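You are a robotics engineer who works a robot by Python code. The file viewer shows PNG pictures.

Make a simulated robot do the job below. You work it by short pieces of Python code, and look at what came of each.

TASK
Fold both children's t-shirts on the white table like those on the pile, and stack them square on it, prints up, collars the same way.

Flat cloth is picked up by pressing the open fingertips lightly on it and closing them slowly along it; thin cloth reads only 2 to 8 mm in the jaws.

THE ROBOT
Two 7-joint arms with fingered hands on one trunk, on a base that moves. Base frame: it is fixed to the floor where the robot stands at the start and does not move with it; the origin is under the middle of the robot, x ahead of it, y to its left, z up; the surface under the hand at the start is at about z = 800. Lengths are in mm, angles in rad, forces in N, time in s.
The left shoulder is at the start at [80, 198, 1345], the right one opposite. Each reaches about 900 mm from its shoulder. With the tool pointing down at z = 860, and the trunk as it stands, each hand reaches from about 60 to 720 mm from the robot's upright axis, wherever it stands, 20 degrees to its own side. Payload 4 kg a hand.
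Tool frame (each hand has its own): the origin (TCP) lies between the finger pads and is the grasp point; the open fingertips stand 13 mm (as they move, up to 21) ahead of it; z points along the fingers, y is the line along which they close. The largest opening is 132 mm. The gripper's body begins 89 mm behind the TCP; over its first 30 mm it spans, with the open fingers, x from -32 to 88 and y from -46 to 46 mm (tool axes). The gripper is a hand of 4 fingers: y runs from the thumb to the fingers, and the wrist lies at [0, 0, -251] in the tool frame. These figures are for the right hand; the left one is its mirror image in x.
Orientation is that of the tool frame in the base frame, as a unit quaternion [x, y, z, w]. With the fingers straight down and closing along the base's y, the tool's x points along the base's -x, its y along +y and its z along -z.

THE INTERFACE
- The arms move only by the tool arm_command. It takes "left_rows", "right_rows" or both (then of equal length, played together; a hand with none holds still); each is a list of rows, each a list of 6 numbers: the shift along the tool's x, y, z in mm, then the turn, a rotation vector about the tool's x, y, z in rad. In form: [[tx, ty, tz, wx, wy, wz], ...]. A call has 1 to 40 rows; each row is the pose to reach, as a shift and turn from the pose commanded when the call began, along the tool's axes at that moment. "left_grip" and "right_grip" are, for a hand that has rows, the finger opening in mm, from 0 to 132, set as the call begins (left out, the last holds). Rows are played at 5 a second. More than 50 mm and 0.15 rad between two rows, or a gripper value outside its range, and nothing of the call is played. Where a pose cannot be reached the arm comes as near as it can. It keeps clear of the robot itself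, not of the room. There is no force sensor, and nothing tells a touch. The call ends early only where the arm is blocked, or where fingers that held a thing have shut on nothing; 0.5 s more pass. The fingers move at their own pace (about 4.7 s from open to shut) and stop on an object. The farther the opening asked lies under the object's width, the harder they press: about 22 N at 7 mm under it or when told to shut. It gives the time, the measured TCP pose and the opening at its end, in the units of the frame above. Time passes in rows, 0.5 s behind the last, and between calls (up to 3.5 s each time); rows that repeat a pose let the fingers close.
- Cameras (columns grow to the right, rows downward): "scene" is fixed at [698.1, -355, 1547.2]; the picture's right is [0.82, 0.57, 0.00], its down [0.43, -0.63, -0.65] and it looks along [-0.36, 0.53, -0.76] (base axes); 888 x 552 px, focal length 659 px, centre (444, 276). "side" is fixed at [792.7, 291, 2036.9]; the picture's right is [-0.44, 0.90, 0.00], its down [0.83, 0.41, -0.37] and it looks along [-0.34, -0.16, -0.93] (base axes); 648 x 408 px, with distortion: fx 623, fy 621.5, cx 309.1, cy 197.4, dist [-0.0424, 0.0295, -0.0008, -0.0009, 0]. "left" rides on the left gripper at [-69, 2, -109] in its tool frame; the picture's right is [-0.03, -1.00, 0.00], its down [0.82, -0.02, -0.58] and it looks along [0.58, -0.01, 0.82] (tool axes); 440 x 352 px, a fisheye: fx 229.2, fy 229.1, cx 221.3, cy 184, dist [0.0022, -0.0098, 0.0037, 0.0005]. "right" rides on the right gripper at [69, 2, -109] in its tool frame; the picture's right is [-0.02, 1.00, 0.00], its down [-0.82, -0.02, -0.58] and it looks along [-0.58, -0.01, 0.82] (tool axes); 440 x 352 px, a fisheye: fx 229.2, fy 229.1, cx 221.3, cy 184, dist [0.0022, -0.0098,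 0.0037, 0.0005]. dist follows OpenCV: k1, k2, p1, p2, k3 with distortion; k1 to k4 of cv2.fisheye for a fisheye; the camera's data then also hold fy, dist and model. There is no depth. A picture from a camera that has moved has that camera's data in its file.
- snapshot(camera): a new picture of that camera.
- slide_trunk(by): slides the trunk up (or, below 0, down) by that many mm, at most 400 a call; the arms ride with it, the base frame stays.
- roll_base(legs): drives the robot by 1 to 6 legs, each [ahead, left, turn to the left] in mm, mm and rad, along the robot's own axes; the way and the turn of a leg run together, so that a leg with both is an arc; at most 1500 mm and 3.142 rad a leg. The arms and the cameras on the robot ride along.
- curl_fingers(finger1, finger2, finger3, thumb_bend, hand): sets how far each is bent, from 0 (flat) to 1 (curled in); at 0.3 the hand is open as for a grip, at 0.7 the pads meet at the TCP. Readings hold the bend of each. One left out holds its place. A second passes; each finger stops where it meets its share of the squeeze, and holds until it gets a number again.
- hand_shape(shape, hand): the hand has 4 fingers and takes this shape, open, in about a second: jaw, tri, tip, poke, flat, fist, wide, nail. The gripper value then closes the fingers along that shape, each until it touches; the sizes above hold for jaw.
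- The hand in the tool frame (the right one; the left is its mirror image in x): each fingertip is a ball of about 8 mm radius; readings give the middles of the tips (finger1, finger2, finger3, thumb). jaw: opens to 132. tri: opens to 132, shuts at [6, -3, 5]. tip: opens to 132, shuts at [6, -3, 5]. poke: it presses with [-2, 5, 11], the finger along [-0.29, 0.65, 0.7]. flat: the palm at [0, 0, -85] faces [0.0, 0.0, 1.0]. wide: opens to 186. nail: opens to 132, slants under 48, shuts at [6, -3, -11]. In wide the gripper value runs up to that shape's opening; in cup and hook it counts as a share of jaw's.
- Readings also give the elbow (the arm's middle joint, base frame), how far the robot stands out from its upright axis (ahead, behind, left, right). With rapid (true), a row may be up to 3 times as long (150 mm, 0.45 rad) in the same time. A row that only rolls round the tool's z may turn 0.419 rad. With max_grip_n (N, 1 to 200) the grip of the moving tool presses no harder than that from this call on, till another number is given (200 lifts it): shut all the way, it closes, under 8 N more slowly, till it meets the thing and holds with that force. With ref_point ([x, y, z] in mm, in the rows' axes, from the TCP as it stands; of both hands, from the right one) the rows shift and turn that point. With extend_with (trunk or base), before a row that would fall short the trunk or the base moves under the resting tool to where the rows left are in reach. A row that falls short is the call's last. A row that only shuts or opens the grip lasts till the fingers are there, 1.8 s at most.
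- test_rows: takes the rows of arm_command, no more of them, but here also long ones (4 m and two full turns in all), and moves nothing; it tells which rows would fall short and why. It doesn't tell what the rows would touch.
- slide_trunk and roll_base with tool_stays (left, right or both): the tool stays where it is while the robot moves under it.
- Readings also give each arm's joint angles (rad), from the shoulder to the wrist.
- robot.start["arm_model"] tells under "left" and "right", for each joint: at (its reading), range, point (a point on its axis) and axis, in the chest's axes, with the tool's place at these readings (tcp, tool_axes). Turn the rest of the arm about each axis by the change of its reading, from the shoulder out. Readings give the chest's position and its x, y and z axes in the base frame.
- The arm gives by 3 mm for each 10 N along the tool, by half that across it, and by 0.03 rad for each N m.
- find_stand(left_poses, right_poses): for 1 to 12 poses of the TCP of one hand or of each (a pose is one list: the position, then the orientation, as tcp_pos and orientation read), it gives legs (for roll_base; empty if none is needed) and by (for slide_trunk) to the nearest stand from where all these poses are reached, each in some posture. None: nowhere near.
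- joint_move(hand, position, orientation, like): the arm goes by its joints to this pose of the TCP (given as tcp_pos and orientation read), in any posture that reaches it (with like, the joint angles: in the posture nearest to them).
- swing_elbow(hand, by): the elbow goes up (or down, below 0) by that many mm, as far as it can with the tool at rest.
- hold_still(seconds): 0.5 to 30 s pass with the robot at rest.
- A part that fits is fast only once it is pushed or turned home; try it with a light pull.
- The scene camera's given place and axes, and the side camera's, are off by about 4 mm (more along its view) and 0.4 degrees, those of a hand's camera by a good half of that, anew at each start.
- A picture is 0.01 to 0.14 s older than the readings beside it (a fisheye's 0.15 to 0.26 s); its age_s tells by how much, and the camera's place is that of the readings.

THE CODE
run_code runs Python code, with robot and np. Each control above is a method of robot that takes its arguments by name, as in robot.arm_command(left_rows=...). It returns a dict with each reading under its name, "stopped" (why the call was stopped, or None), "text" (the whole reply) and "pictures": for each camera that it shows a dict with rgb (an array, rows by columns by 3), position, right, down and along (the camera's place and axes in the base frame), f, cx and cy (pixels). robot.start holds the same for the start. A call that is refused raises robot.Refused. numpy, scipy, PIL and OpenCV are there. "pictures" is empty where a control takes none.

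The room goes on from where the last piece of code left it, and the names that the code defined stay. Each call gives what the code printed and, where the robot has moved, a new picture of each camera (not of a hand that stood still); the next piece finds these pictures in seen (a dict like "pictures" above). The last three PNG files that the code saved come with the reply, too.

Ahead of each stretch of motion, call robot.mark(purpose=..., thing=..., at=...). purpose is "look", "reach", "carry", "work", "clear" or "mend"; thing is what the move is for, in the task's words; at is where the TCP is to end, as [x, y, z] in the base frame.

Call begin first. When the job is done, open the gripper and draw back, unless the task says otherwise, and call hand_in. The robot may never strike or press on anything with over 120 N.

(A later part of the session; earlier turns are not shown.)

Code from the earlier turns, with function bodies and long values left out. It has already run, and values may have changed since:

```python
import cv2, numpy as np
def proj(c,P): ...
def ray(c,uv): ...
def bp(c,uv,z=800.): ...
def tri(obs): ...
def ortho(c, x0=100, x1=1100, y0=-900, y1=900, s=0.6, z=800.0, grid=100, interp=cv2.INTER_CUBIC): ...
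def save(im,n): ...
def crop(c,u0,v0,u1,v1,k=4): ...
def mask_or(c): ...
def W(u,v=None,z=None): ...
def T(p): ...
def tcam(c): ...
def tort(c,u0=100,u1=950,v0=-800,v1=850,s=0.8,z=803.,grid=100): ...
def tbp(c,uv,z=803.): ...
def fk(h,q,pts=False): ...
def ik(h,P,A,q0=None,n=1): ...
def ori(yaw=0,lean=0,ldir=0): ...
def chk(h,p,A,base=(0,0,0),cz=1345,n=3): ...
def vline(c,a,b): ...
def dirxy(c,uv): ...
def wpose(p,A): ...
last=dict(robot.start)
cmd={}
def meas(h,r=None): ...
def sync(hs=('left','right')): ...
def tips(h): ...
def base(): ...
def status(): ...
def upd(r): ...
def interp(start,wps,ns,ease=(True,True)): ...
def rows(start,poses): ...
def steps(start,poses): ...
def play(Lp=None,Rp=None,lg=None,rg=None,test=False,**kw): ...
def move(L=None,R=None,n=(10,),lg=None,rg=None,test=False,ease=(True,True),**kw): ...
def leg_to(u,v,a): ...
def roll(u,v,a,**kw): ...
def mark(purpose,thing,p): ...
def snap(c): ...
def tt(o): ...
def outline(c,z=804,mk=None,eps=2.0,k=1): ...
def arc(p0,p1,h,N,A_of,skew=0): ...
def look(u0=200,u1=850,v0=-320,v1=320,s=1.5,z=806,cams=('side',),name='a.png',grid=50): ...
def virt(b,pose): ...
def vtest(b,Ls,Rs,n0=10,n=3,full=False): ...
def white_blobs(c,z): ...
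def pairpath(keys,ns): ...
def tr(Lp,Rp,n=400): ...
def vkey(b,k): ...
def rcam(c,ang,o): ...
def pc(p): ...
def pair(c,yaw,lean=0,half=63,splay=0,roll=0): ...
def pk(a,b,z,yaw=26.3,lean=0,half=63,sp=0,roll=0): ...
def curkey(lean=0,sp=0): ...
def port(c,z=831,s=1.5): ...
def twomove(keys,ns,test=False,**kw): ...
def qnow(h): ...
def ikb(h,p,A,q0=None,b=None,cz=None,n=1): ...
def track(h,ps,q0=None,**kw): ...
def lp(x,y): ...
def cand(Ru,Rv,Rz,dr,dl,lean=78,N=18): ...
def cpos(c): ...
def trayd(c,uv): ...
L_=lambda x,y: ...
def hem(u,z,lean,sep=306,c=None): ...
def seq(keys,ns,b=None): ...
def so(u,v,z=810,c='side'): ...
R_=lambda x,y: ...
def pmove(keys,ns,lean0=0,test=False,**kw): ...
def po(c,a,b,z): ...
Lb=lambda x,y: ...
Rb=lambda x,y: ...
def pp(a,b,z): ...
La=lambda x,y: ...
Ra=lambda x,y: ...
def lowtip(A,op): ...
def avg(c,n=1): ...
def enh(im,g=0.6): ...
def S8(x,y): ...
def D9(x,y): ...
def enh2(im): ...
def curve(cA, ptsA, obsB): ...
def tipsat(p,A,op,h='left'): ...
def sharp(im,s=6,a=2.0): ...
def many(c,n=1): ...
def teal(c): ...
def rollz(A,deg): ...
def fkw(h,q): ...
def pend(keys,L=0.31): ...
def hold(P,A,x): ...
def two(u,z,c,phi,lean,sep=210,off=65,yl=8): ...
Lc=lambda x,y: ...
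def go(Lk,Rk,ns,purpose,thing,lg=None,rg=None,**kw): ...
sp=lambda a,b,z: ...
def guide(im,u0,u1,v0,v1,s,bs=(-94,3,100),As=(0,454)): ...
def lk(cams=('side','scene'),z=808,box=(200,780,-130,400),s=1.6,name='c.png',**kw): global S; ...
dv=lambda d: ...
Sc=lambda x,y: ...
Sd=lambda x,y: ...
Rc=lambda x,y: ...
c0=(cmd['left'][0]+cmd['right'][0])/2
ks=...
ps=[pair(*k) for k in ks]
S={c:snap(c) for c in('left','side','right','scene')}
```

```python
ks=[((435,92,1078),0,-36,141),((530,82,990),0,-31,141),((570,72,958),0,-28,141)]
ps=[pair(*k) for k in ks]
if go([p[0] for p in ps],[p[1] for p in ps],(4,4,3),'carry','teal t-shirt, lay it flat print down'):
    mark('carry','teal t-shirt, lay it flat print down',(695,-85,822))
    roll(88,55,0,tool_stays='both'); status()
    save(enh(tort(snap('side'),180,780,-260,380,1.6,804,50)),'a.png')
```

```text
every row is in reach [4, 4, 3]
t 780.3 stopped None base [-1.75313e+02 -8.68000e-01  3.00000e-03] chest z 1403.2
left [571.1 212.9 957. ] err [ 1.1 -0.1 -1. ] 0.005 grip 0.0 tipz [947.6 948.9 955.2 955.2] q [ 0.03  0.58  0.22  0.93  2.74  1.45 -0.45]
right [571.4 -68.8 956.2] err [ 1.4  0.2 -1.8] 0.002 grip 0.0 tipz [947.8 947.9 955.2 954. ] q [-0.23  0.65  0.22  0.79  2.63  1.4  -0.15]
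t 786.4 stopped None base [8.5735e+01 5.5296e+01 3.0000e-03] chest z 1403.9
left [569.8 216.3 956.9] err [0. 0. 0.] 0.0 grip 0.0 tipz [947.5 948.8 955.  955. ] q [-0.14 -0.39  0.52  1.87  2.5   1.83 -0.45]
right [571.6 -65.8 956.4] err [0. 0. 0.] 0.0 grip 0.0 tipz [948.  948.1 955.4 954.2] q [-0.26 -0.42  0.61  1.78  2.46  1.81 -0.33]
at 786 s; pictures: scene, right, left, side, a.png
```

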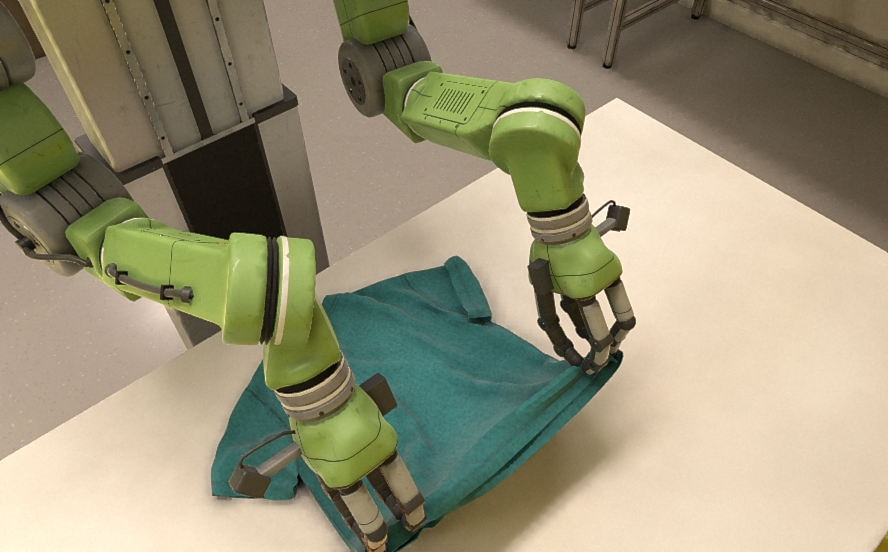

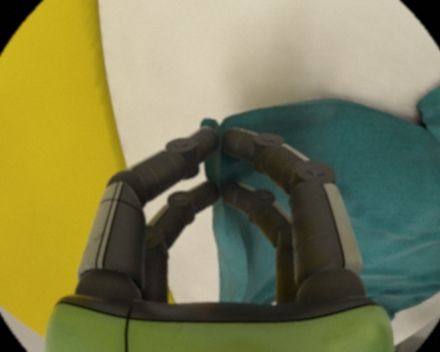

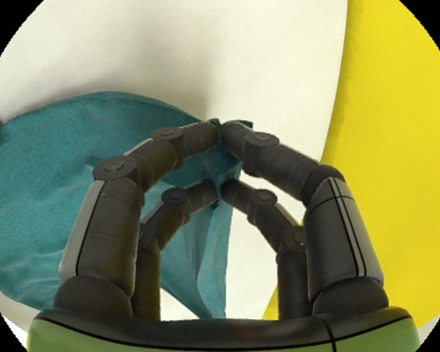

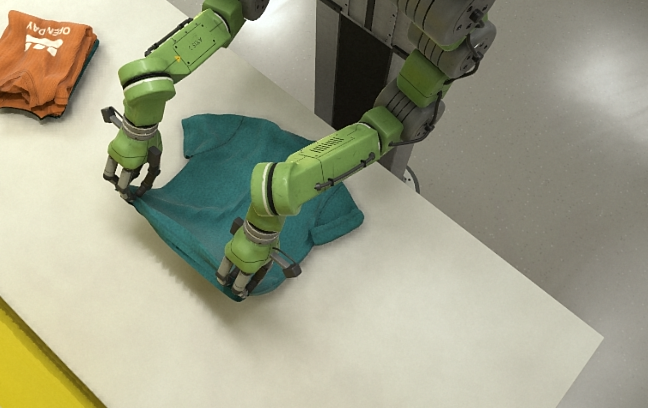

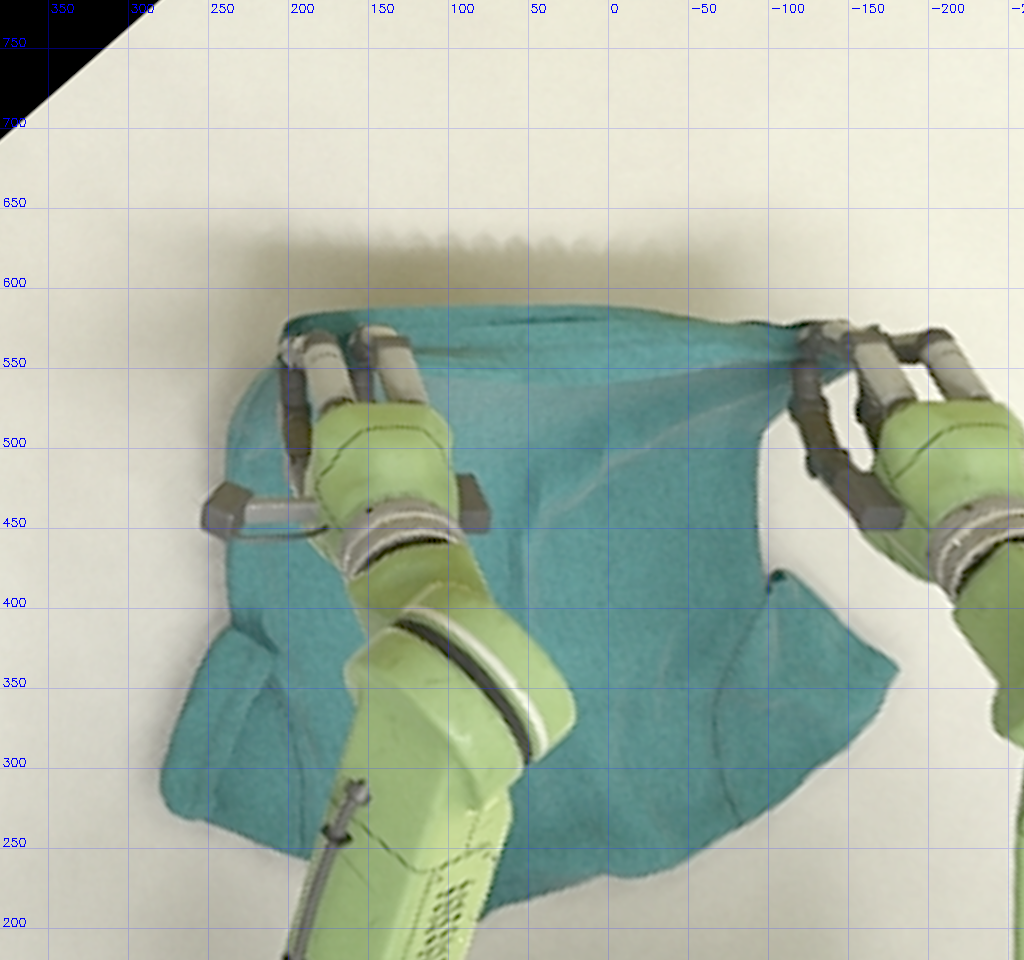

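```python
ks=[((640,68,912),0,-20,141),((692,64,858),0,-11,141.5),((706,62,821),0,-6,142)]
ps=[pair(*k) for k in ks]
if go([p[0] for p in ps],[p[1] for p in ps],(4,4,4),'carry','teal t-shirt, lay it flat print down'):
    ps=[pair((719,62,822),0,-8,142),pair((730,62,850),0,-11,142)]
    go([ps[0][0],ps[1][0],((540,285,915),ori(45,3,0)),((370,295,895),ori(72))],[ps[0][1],ps[1][1],((560,-175,915),ori(-30,3,0)),((390,-195,895),ori(-52))],(5,3,7,6),'clear','teal t-shirt, its hem',lg=30,rg=30)
S={c:snap(c) for c in('left','side','right','scene')}
save(np.hstack([enh(tort(S[c],200,780,-240,340,1.5,804,50)) for c in('side','scene')]),'a.png')
```

```text
every row is in reach [4, 4, 4]
t 789.6 stopped None base [8.5638e+01 5.5270e+01 3.0000e-03] chest z 1403.9
left [706.1 203.8 821.1] err [ 0.1 -0.2  0.1] 0.006 grip 0.0 tipz [814.4 813.3 815.8 816.3] q [-0.1   0.51  0.14  0.8   2.65  1.6  -0.38]
right [706.2 -79.8 820.8] err [ 0.2  0.2 -0.2] 0.006 grip 0.0 tipz [813.7 814.1 816.1 815.4] q [-0.12  0.49  0.19  0.75  2.66  1.58 -0.35]
every row is in reach [5, 3, 8, 6]
t 795.2 stopped None base [8.5638e+01 5.5270e+01 3.0000e-03] chest z 1403.9
left [370.9 295.9 893.9] err [ 0.9  0.9 -1.1] 0.005 grip 31.4 tipz [889.  888.9 889.5 888.4] q [ 0.19 -0.68  0.51  2.    2.29  2.31  0.21]
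right [ 389.7 -194.7  895.3] err [-0.3  0.3  0.3] 0.003 grip 30.4 tipz [889.5 890.1 890.3 890.2] q [ 0.24 -0.7   0.66  1.86  2.3   2.29 -0.17]
at 795 s; pictures: scene, right, left, side, a.png
```

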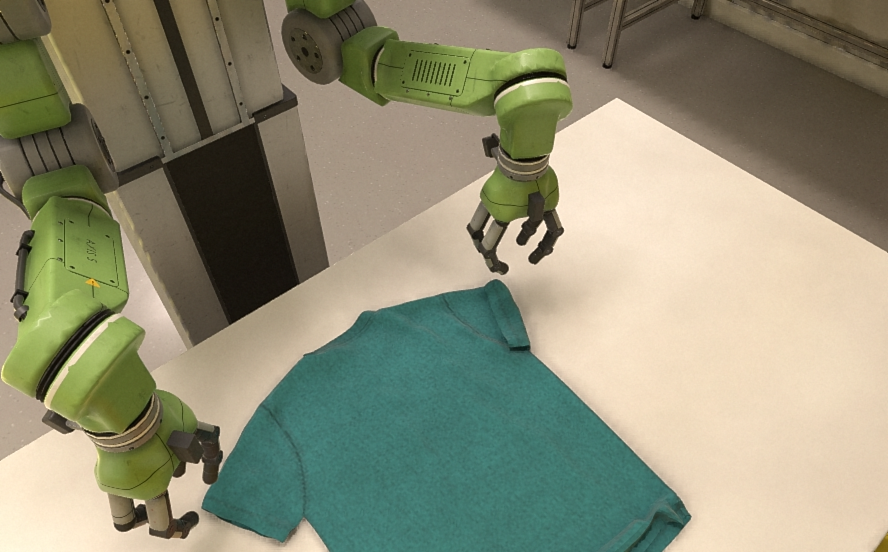

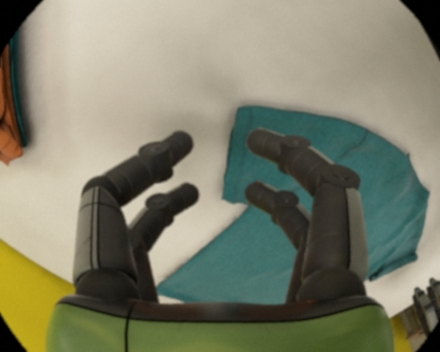

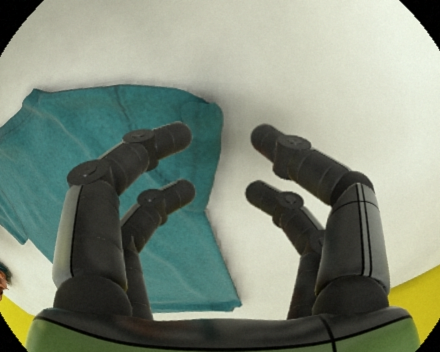

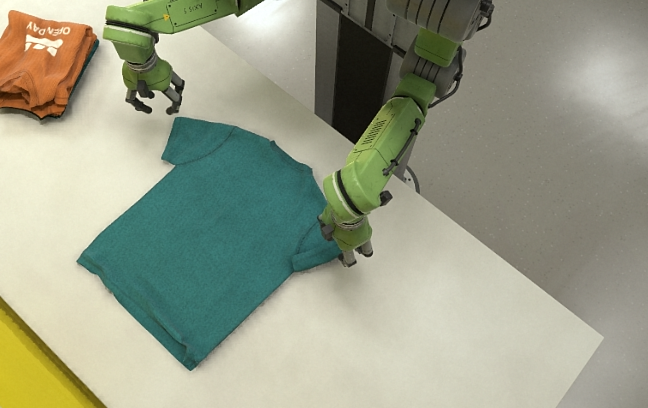

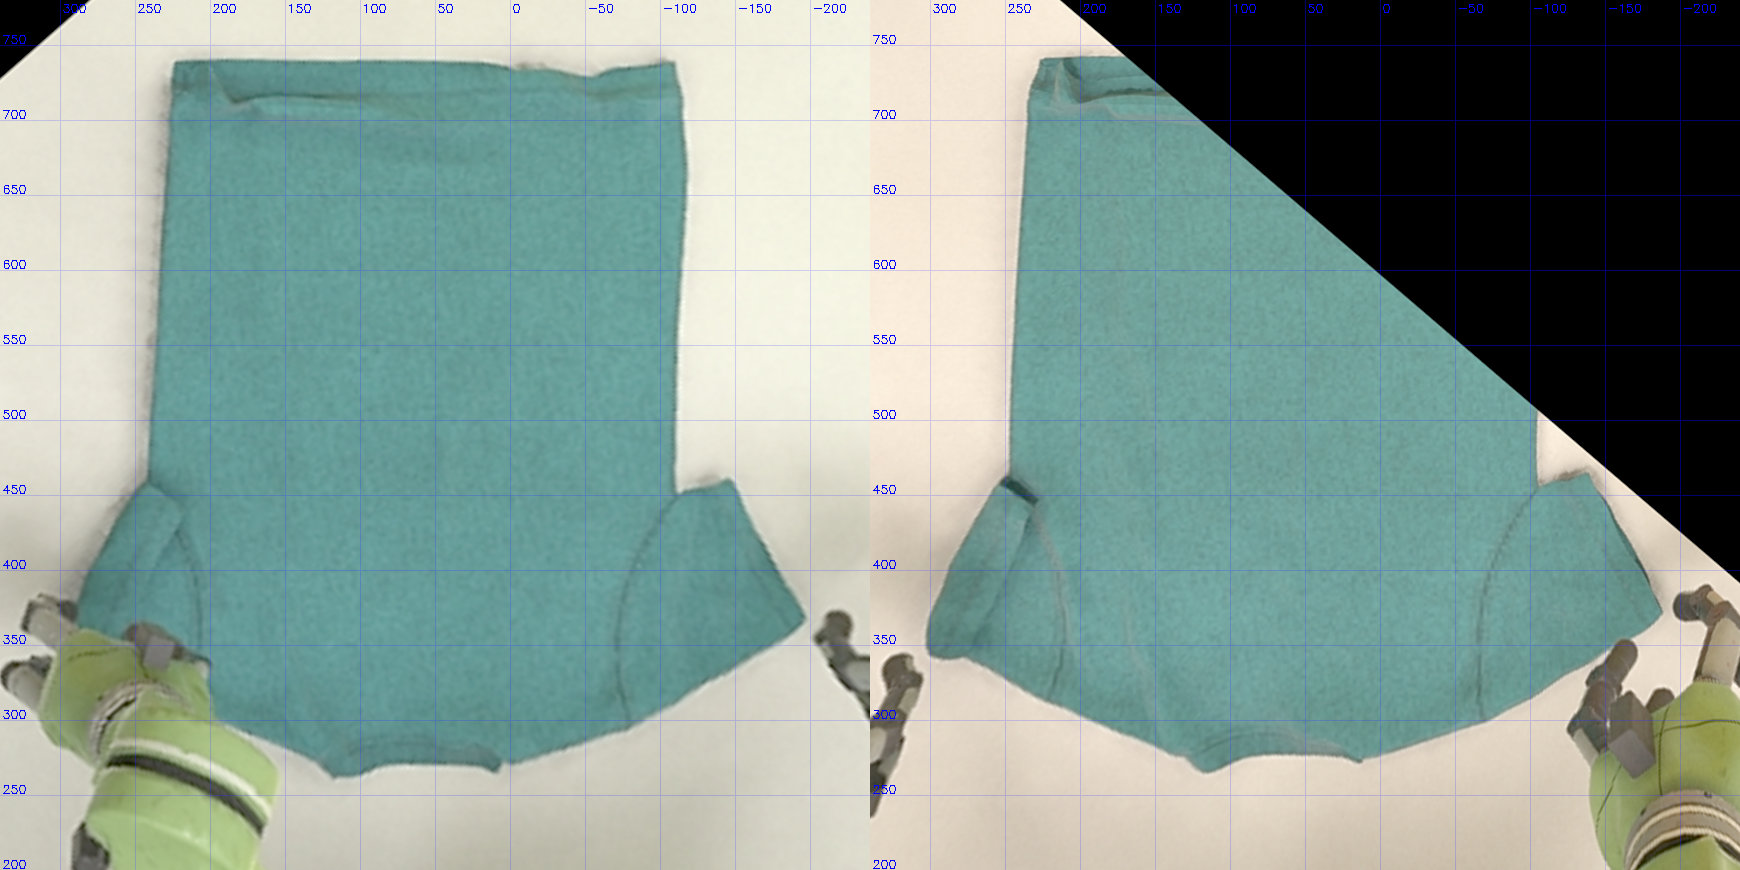

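```python
C=np.array([267,70.5,0.]); th=np.radians(-1.1); e_=np.array([np.cos(th),np.sin(th),0]); n_=np.array([-np.sin(th),np.cos(th),0])
save(np.hstack([enh(tort(S['left'],300,500,170,330,4,808,20)),enh(tort(S['right'],300,500,-230,-70,4,803,20))]),'a.png')
```

```text
at 795 s; pictures: a.png
```

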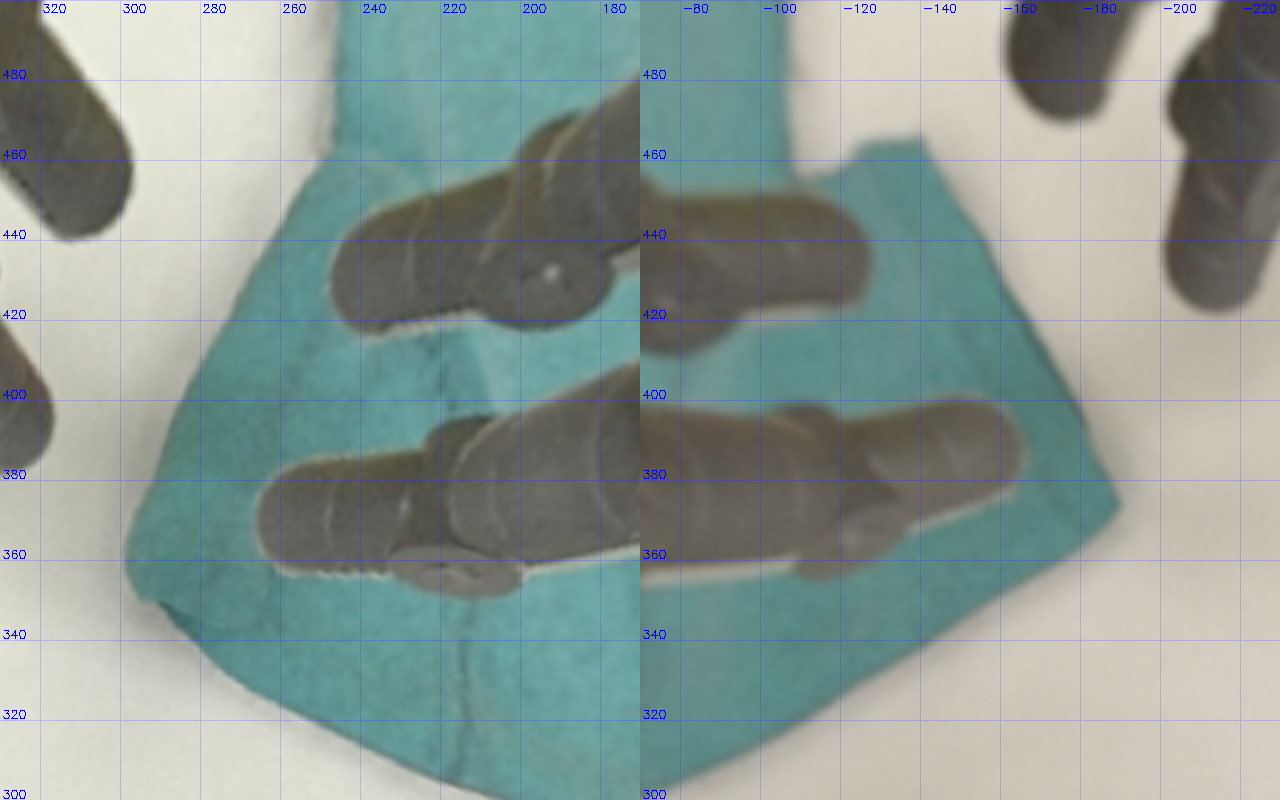

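```python
nL=dv(68); nR=dv(-62); AL=ori(68); AR=ori(-62)
GL=np.array([393,284,816.])-25*nL; GR=np.array([416,-166.5,813.5])-26*nR
if go([(GL+[-2,3,28],AL),(GL,AL)],[(GR+[-2,-3,28],AR),(GR,AR)],(4,4),'reach','teal t-shirt, both cuffs',lg=24,rg=26):
    S={c:snap(c) for c in('left','right')}
    save(enh(np.hstack([crop(S[c],70,20,370,300,3)[::-1,::-1] for c in('left','right')])),'a.png')
```

```text
every row is in reach [4, 4]
t 797.2 stopped None base [8.5638e+01 5.5270e+01 3.0000e-03] chest z 1404.1
left [384.1 262.  816.6] err [0.5 1.2 0.6] 0.004 grip 25.7 tipz [812.1 811.1 811.1 812.2] q [ 0.03 -0.55  0.31  1.86  2.49  1.98  0.51]
right [ 404.1 -143.5  815.8] err [0.3 0.1 2.3] 0.005 grip 25.7 tipz [810.2 810.7 810.9 810.6] q [ 0.02 -0.54  0.41  1.75  2.49  1.97  0.42]
at 797 s; pictures: scene, right, left, side, a.png
```

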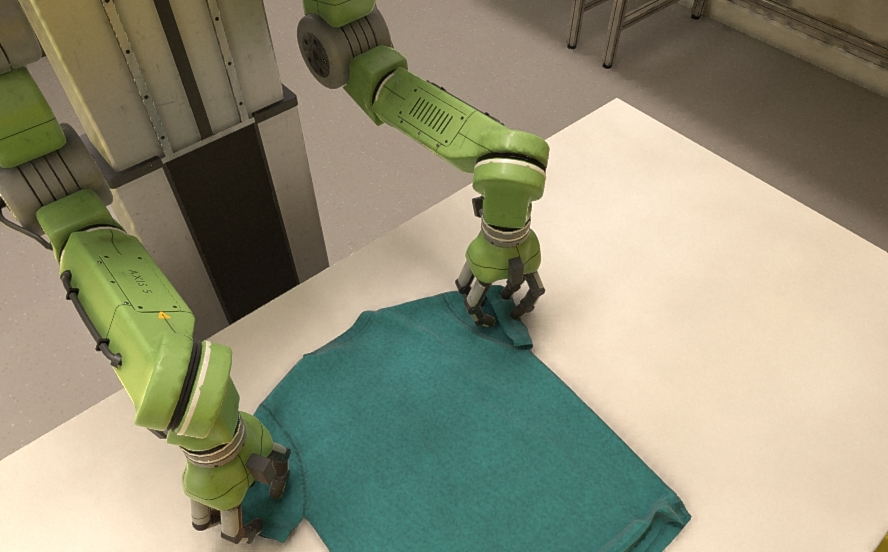

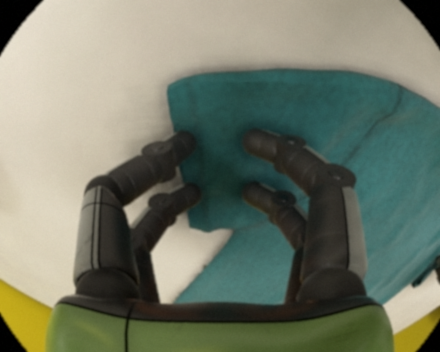

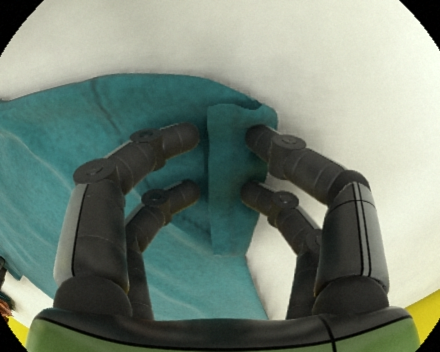

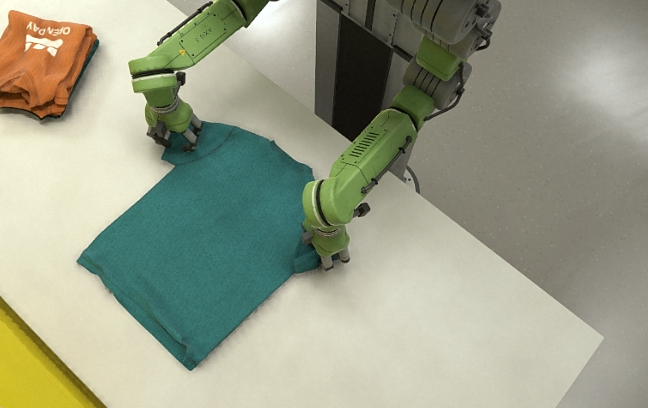

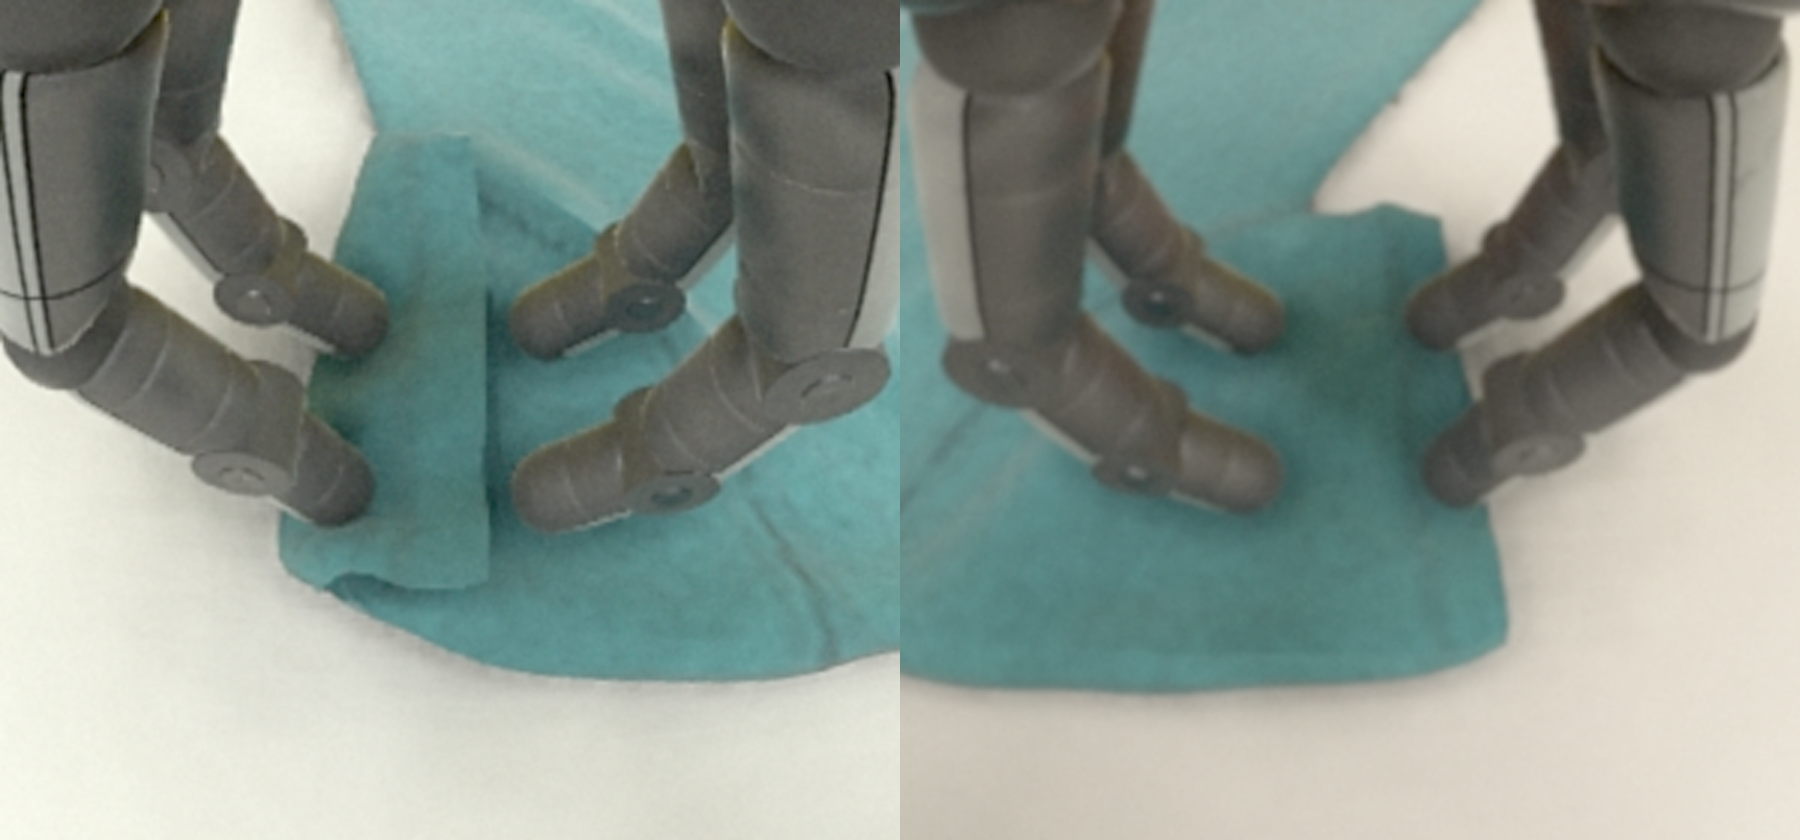

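```python
pl2=GL-10*nL+[0,0,-.5]; pr2=GR-11*nR+[0,0,.7]
mark('work','teal t-shirt, pinch both cuffs',pr2)
move([(pl2,None),(pl2,None)],[(pr2,None),(pr2,None)],n=(4,3),lg=0,rg=0,ease=(False,True)); print(last['left_fingertips'],last['right_fingertips'])
Rk=[((398,-110,858),ori(-70,2,-90)),((399,-48,890),ori(-86,6,-100)),((400,8,875),ori(-103,11,-108)),((400,38,843),ori(-113,14,-112))]
Lk=[(pl2+[0,0,2],AL),(pl2+[0,0,3],ori(68,2,-112)),(pl2+[0,0,3],ori(68,4,-112)),(pl2+[0,0,3],ori(68,5,-112))]
go(Lk,Rk,(4,4,4,4),'work','teal t-shirt, fold its right side in')
lk(box=(220,780,-180,330),bs=(-96,0,96),As=(0,472))
```

```text
[[-17.4, 10.6, 4.8], [17.5, 8.1, 6.2], [18.0, -9.7, 6.2], [-18.1, -7.8, 5.3]] [[18.1, 8.4, 5.1], [-18.1, 8.1, 6.0], [-18.0, -8.4, 7.5], [17.9, -7.4, 6.1]]
every row is in reach [4, 4, 4, 4]
t 802.9 stopped None base [8.5638e+01 5.5270e+01 3.0000e-03] chest z 1403.9
left [381.2 253.1 818.3] err [ 1.3  1.6 -0.2] 0.005 grip 1.0 tipz [814.5 812.8 811.9 813.6] q [ 0.08 -0.54  0.32  1.84  2.53  2.05  0.43]
right [400.3  38.7 843.1] err [0.3 0.7 0.1] 0.004 grip 0.0 tipz [836.  835.4 839.8 838.2] q [-0.74 -0.17  0.35  1.52  2.04  2.51  1.7 ]
at 803 s; pictures: scene, right, left, side, c.png
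```

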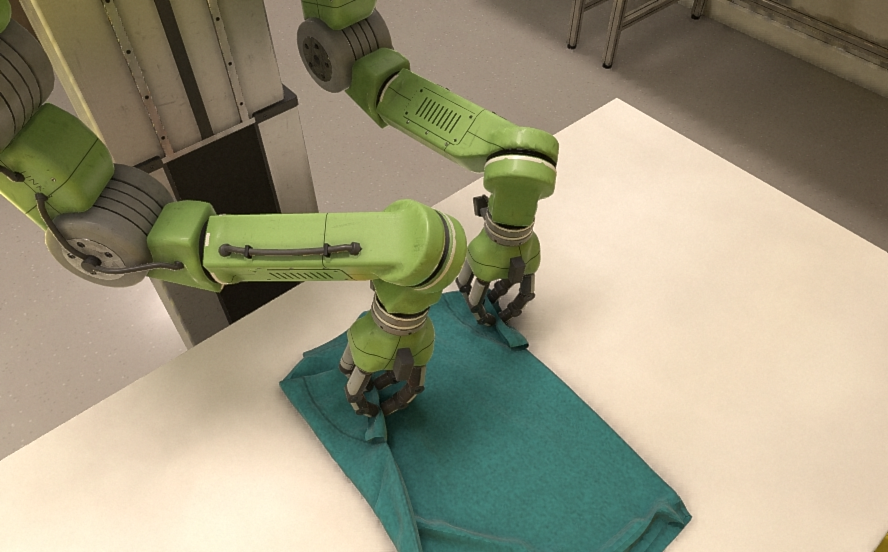

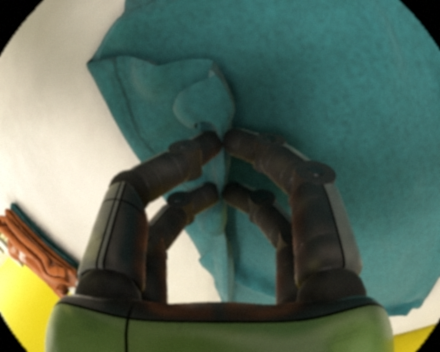

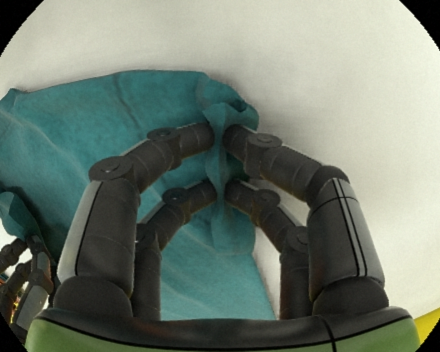

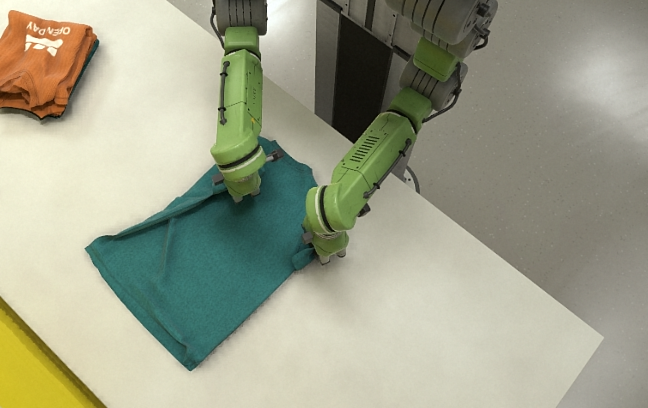

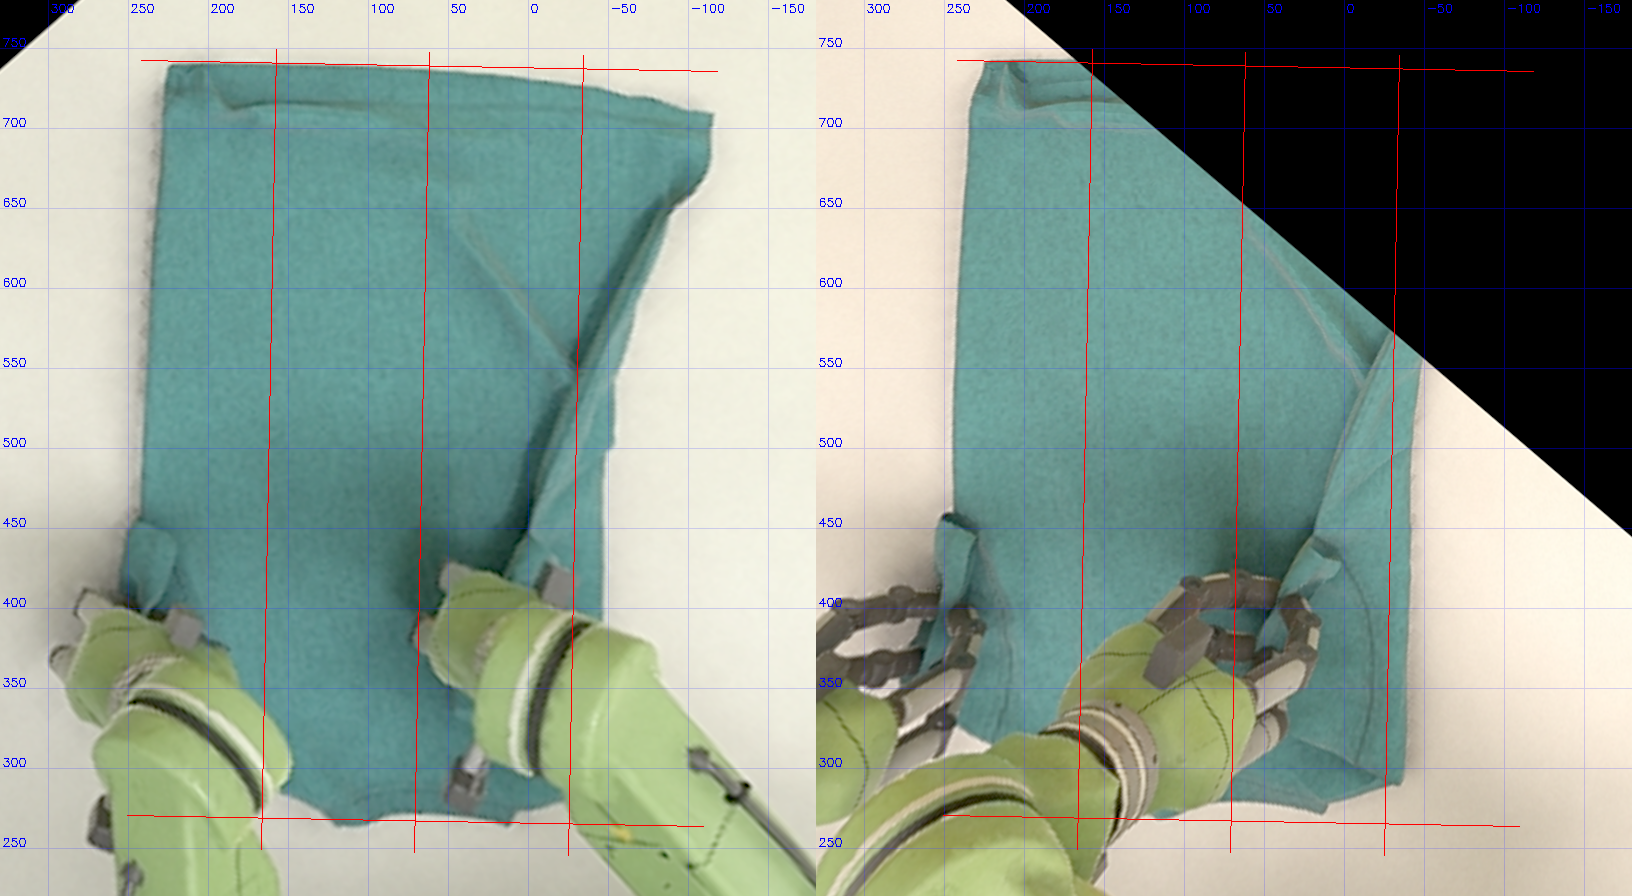

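```python
go(None,[((401,60,835),ori(-116,12,-115))],(4,),'work','teal t-shirt, fold its right side in')
lk(box=(220,780,-180,330),bs=(-96,0,96),As=(0,472)); save(enh(crop(S['right'],0,0,440,352,2.5)[::-1,::-1]),'a.png')
```

```text
every row is in reach [4]
t 804.7 stopped None base [8.5638e+01 5.5270e+01 3.0000e-03] chest z 1403.9
left [381.3 253.2 818.3] err [ 1.4  1.6 -0.2] 0.005 grip 1.0 tipz [814.5 812.8 811.9 813.6] q [ 0.08 -0.54  0.32  1.84  2.53  2.04  0.43]
right [402.   60.8 834.8] err [ 1.   0.8 -0.2] 0.001 grip 0.0 tipz [828.  827.3 831.1 829.7] q [-0.77 -0.11  0.29  1.51  2.14  2.42  1.85]
at 805 s; pictures: scene, right, side, c.png, a.png
```

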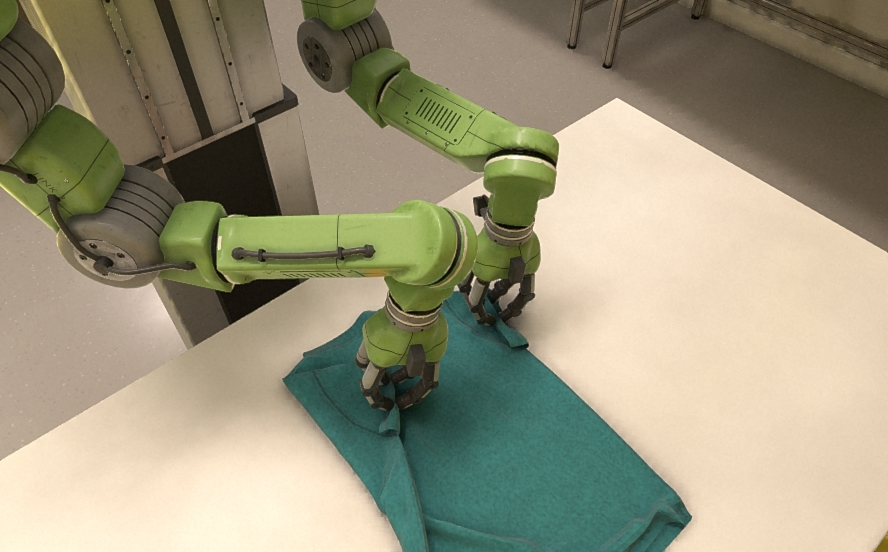

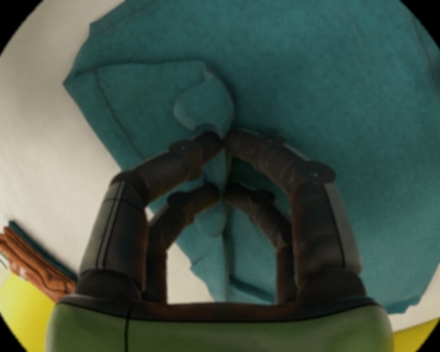

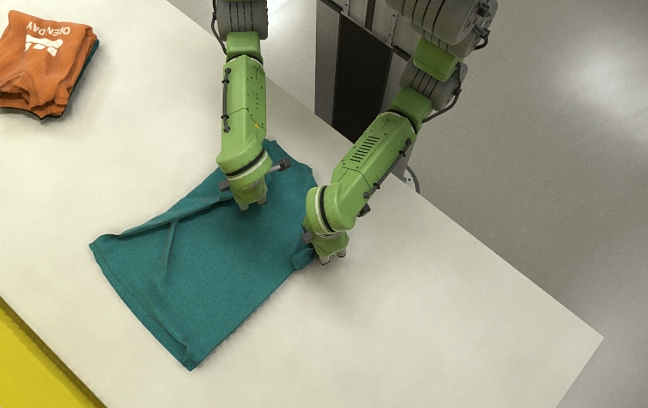

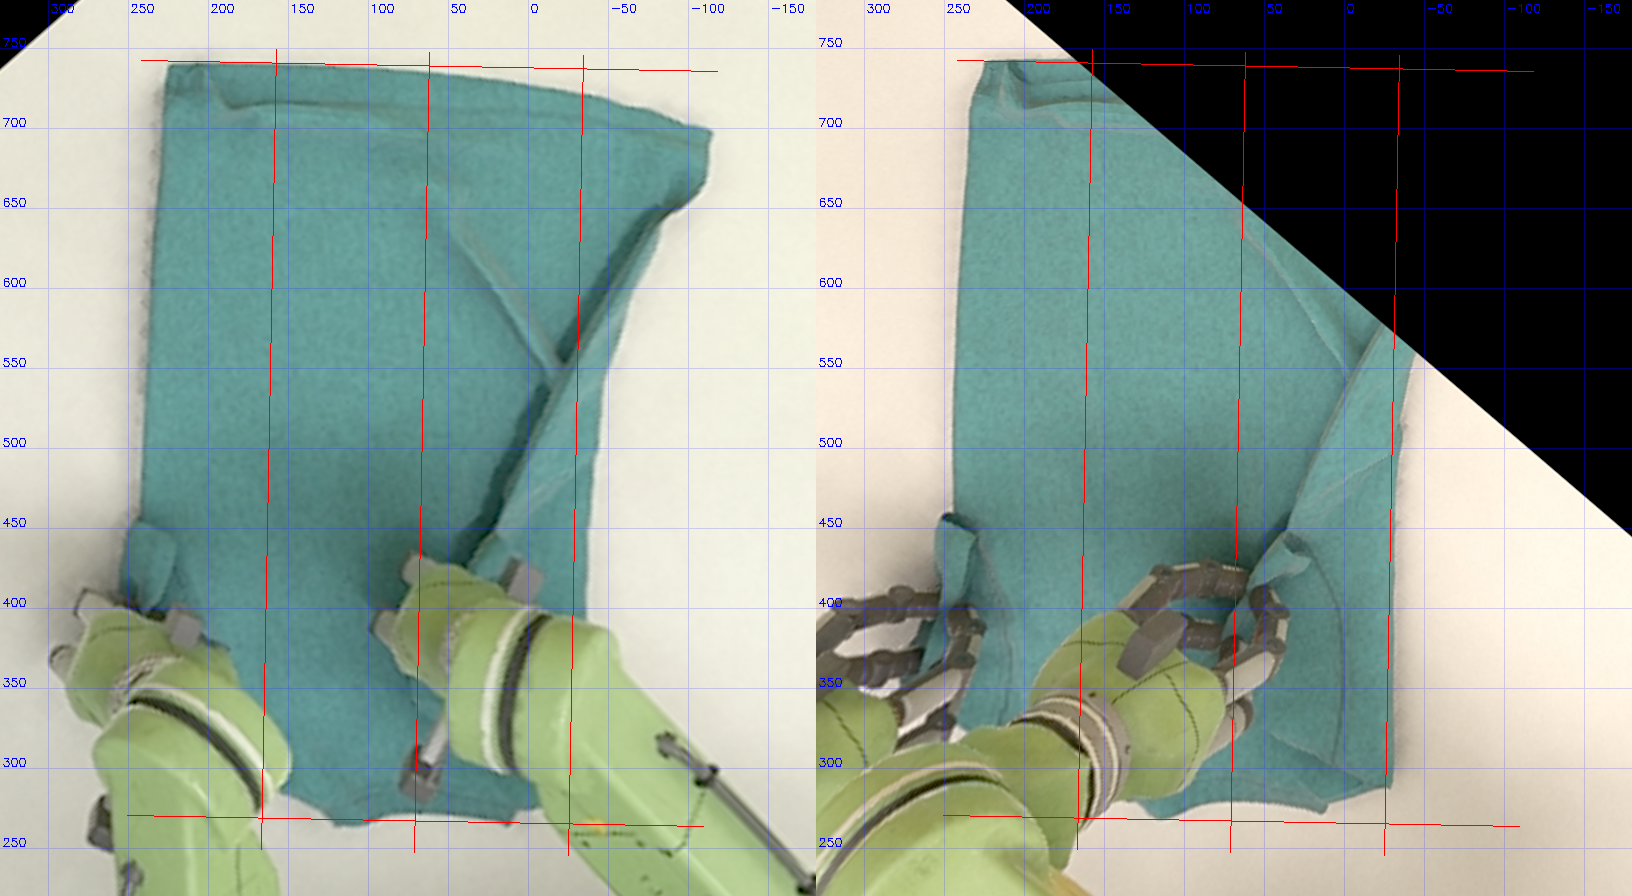

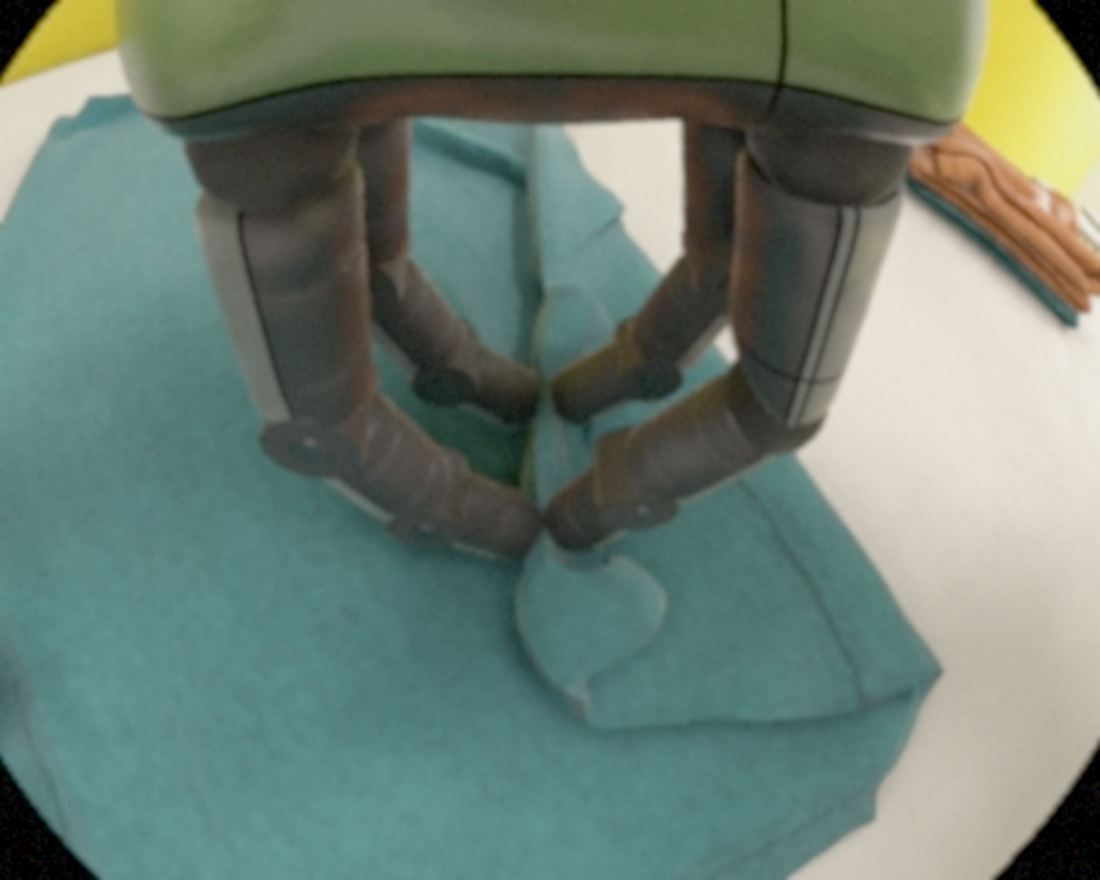

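```python
d=dv(64); pr=cmd['right'][0]
Rk=[(pr+[0,0,-2],ori(-116,4,-115)),(pr+8*d+[0,0,-8],ori(-116,3,64)),(pr+62*d+[0,0,-9],ori(-116,5,64)),(pr+70*d+[10,-8,35],ori(-114,4,64)),((590,-10,900),ori(-108,3,0)),((672,-78,868),ori(-103,3,-13))]
go(None,Rk,(3,2,5,3,6,5),'work','teal t-shirt, smooth its right cuff',rg=32)
lk(box=(220,780,-180,330),bs=(-96,0,96),As=(0,472)); save(enh(tort(S['right'],600,760,-140,20,4,804,20)),'a.png')
```

```text
every row is in reach [3, 2, 5, 3, 6, 5]
t 810.1 stopped None base [8.5638e+01 5.5270e+01 3.0000e-03] chest z 1403.9
left [381.1 253.  818.4] err [ 1.2  1.5 -0.1] 0.005 grip 1.0 tipz [814.6 812.9 812.  813.7] q [ 0.08 -0.54  0.32  1.84  2.53  2.04  0.43]
right [673.6 -77.8 867.4] err [ 1.6  0.2 -0.6] 0.003 grip 33.7 tipz [862.5 863.6 862.7 861.3] q [-0.13  0.4   0.18  1.08  2.48  1.96  1.29]
at 810 s; pictures: scene, right, side, c.png, a.png
```

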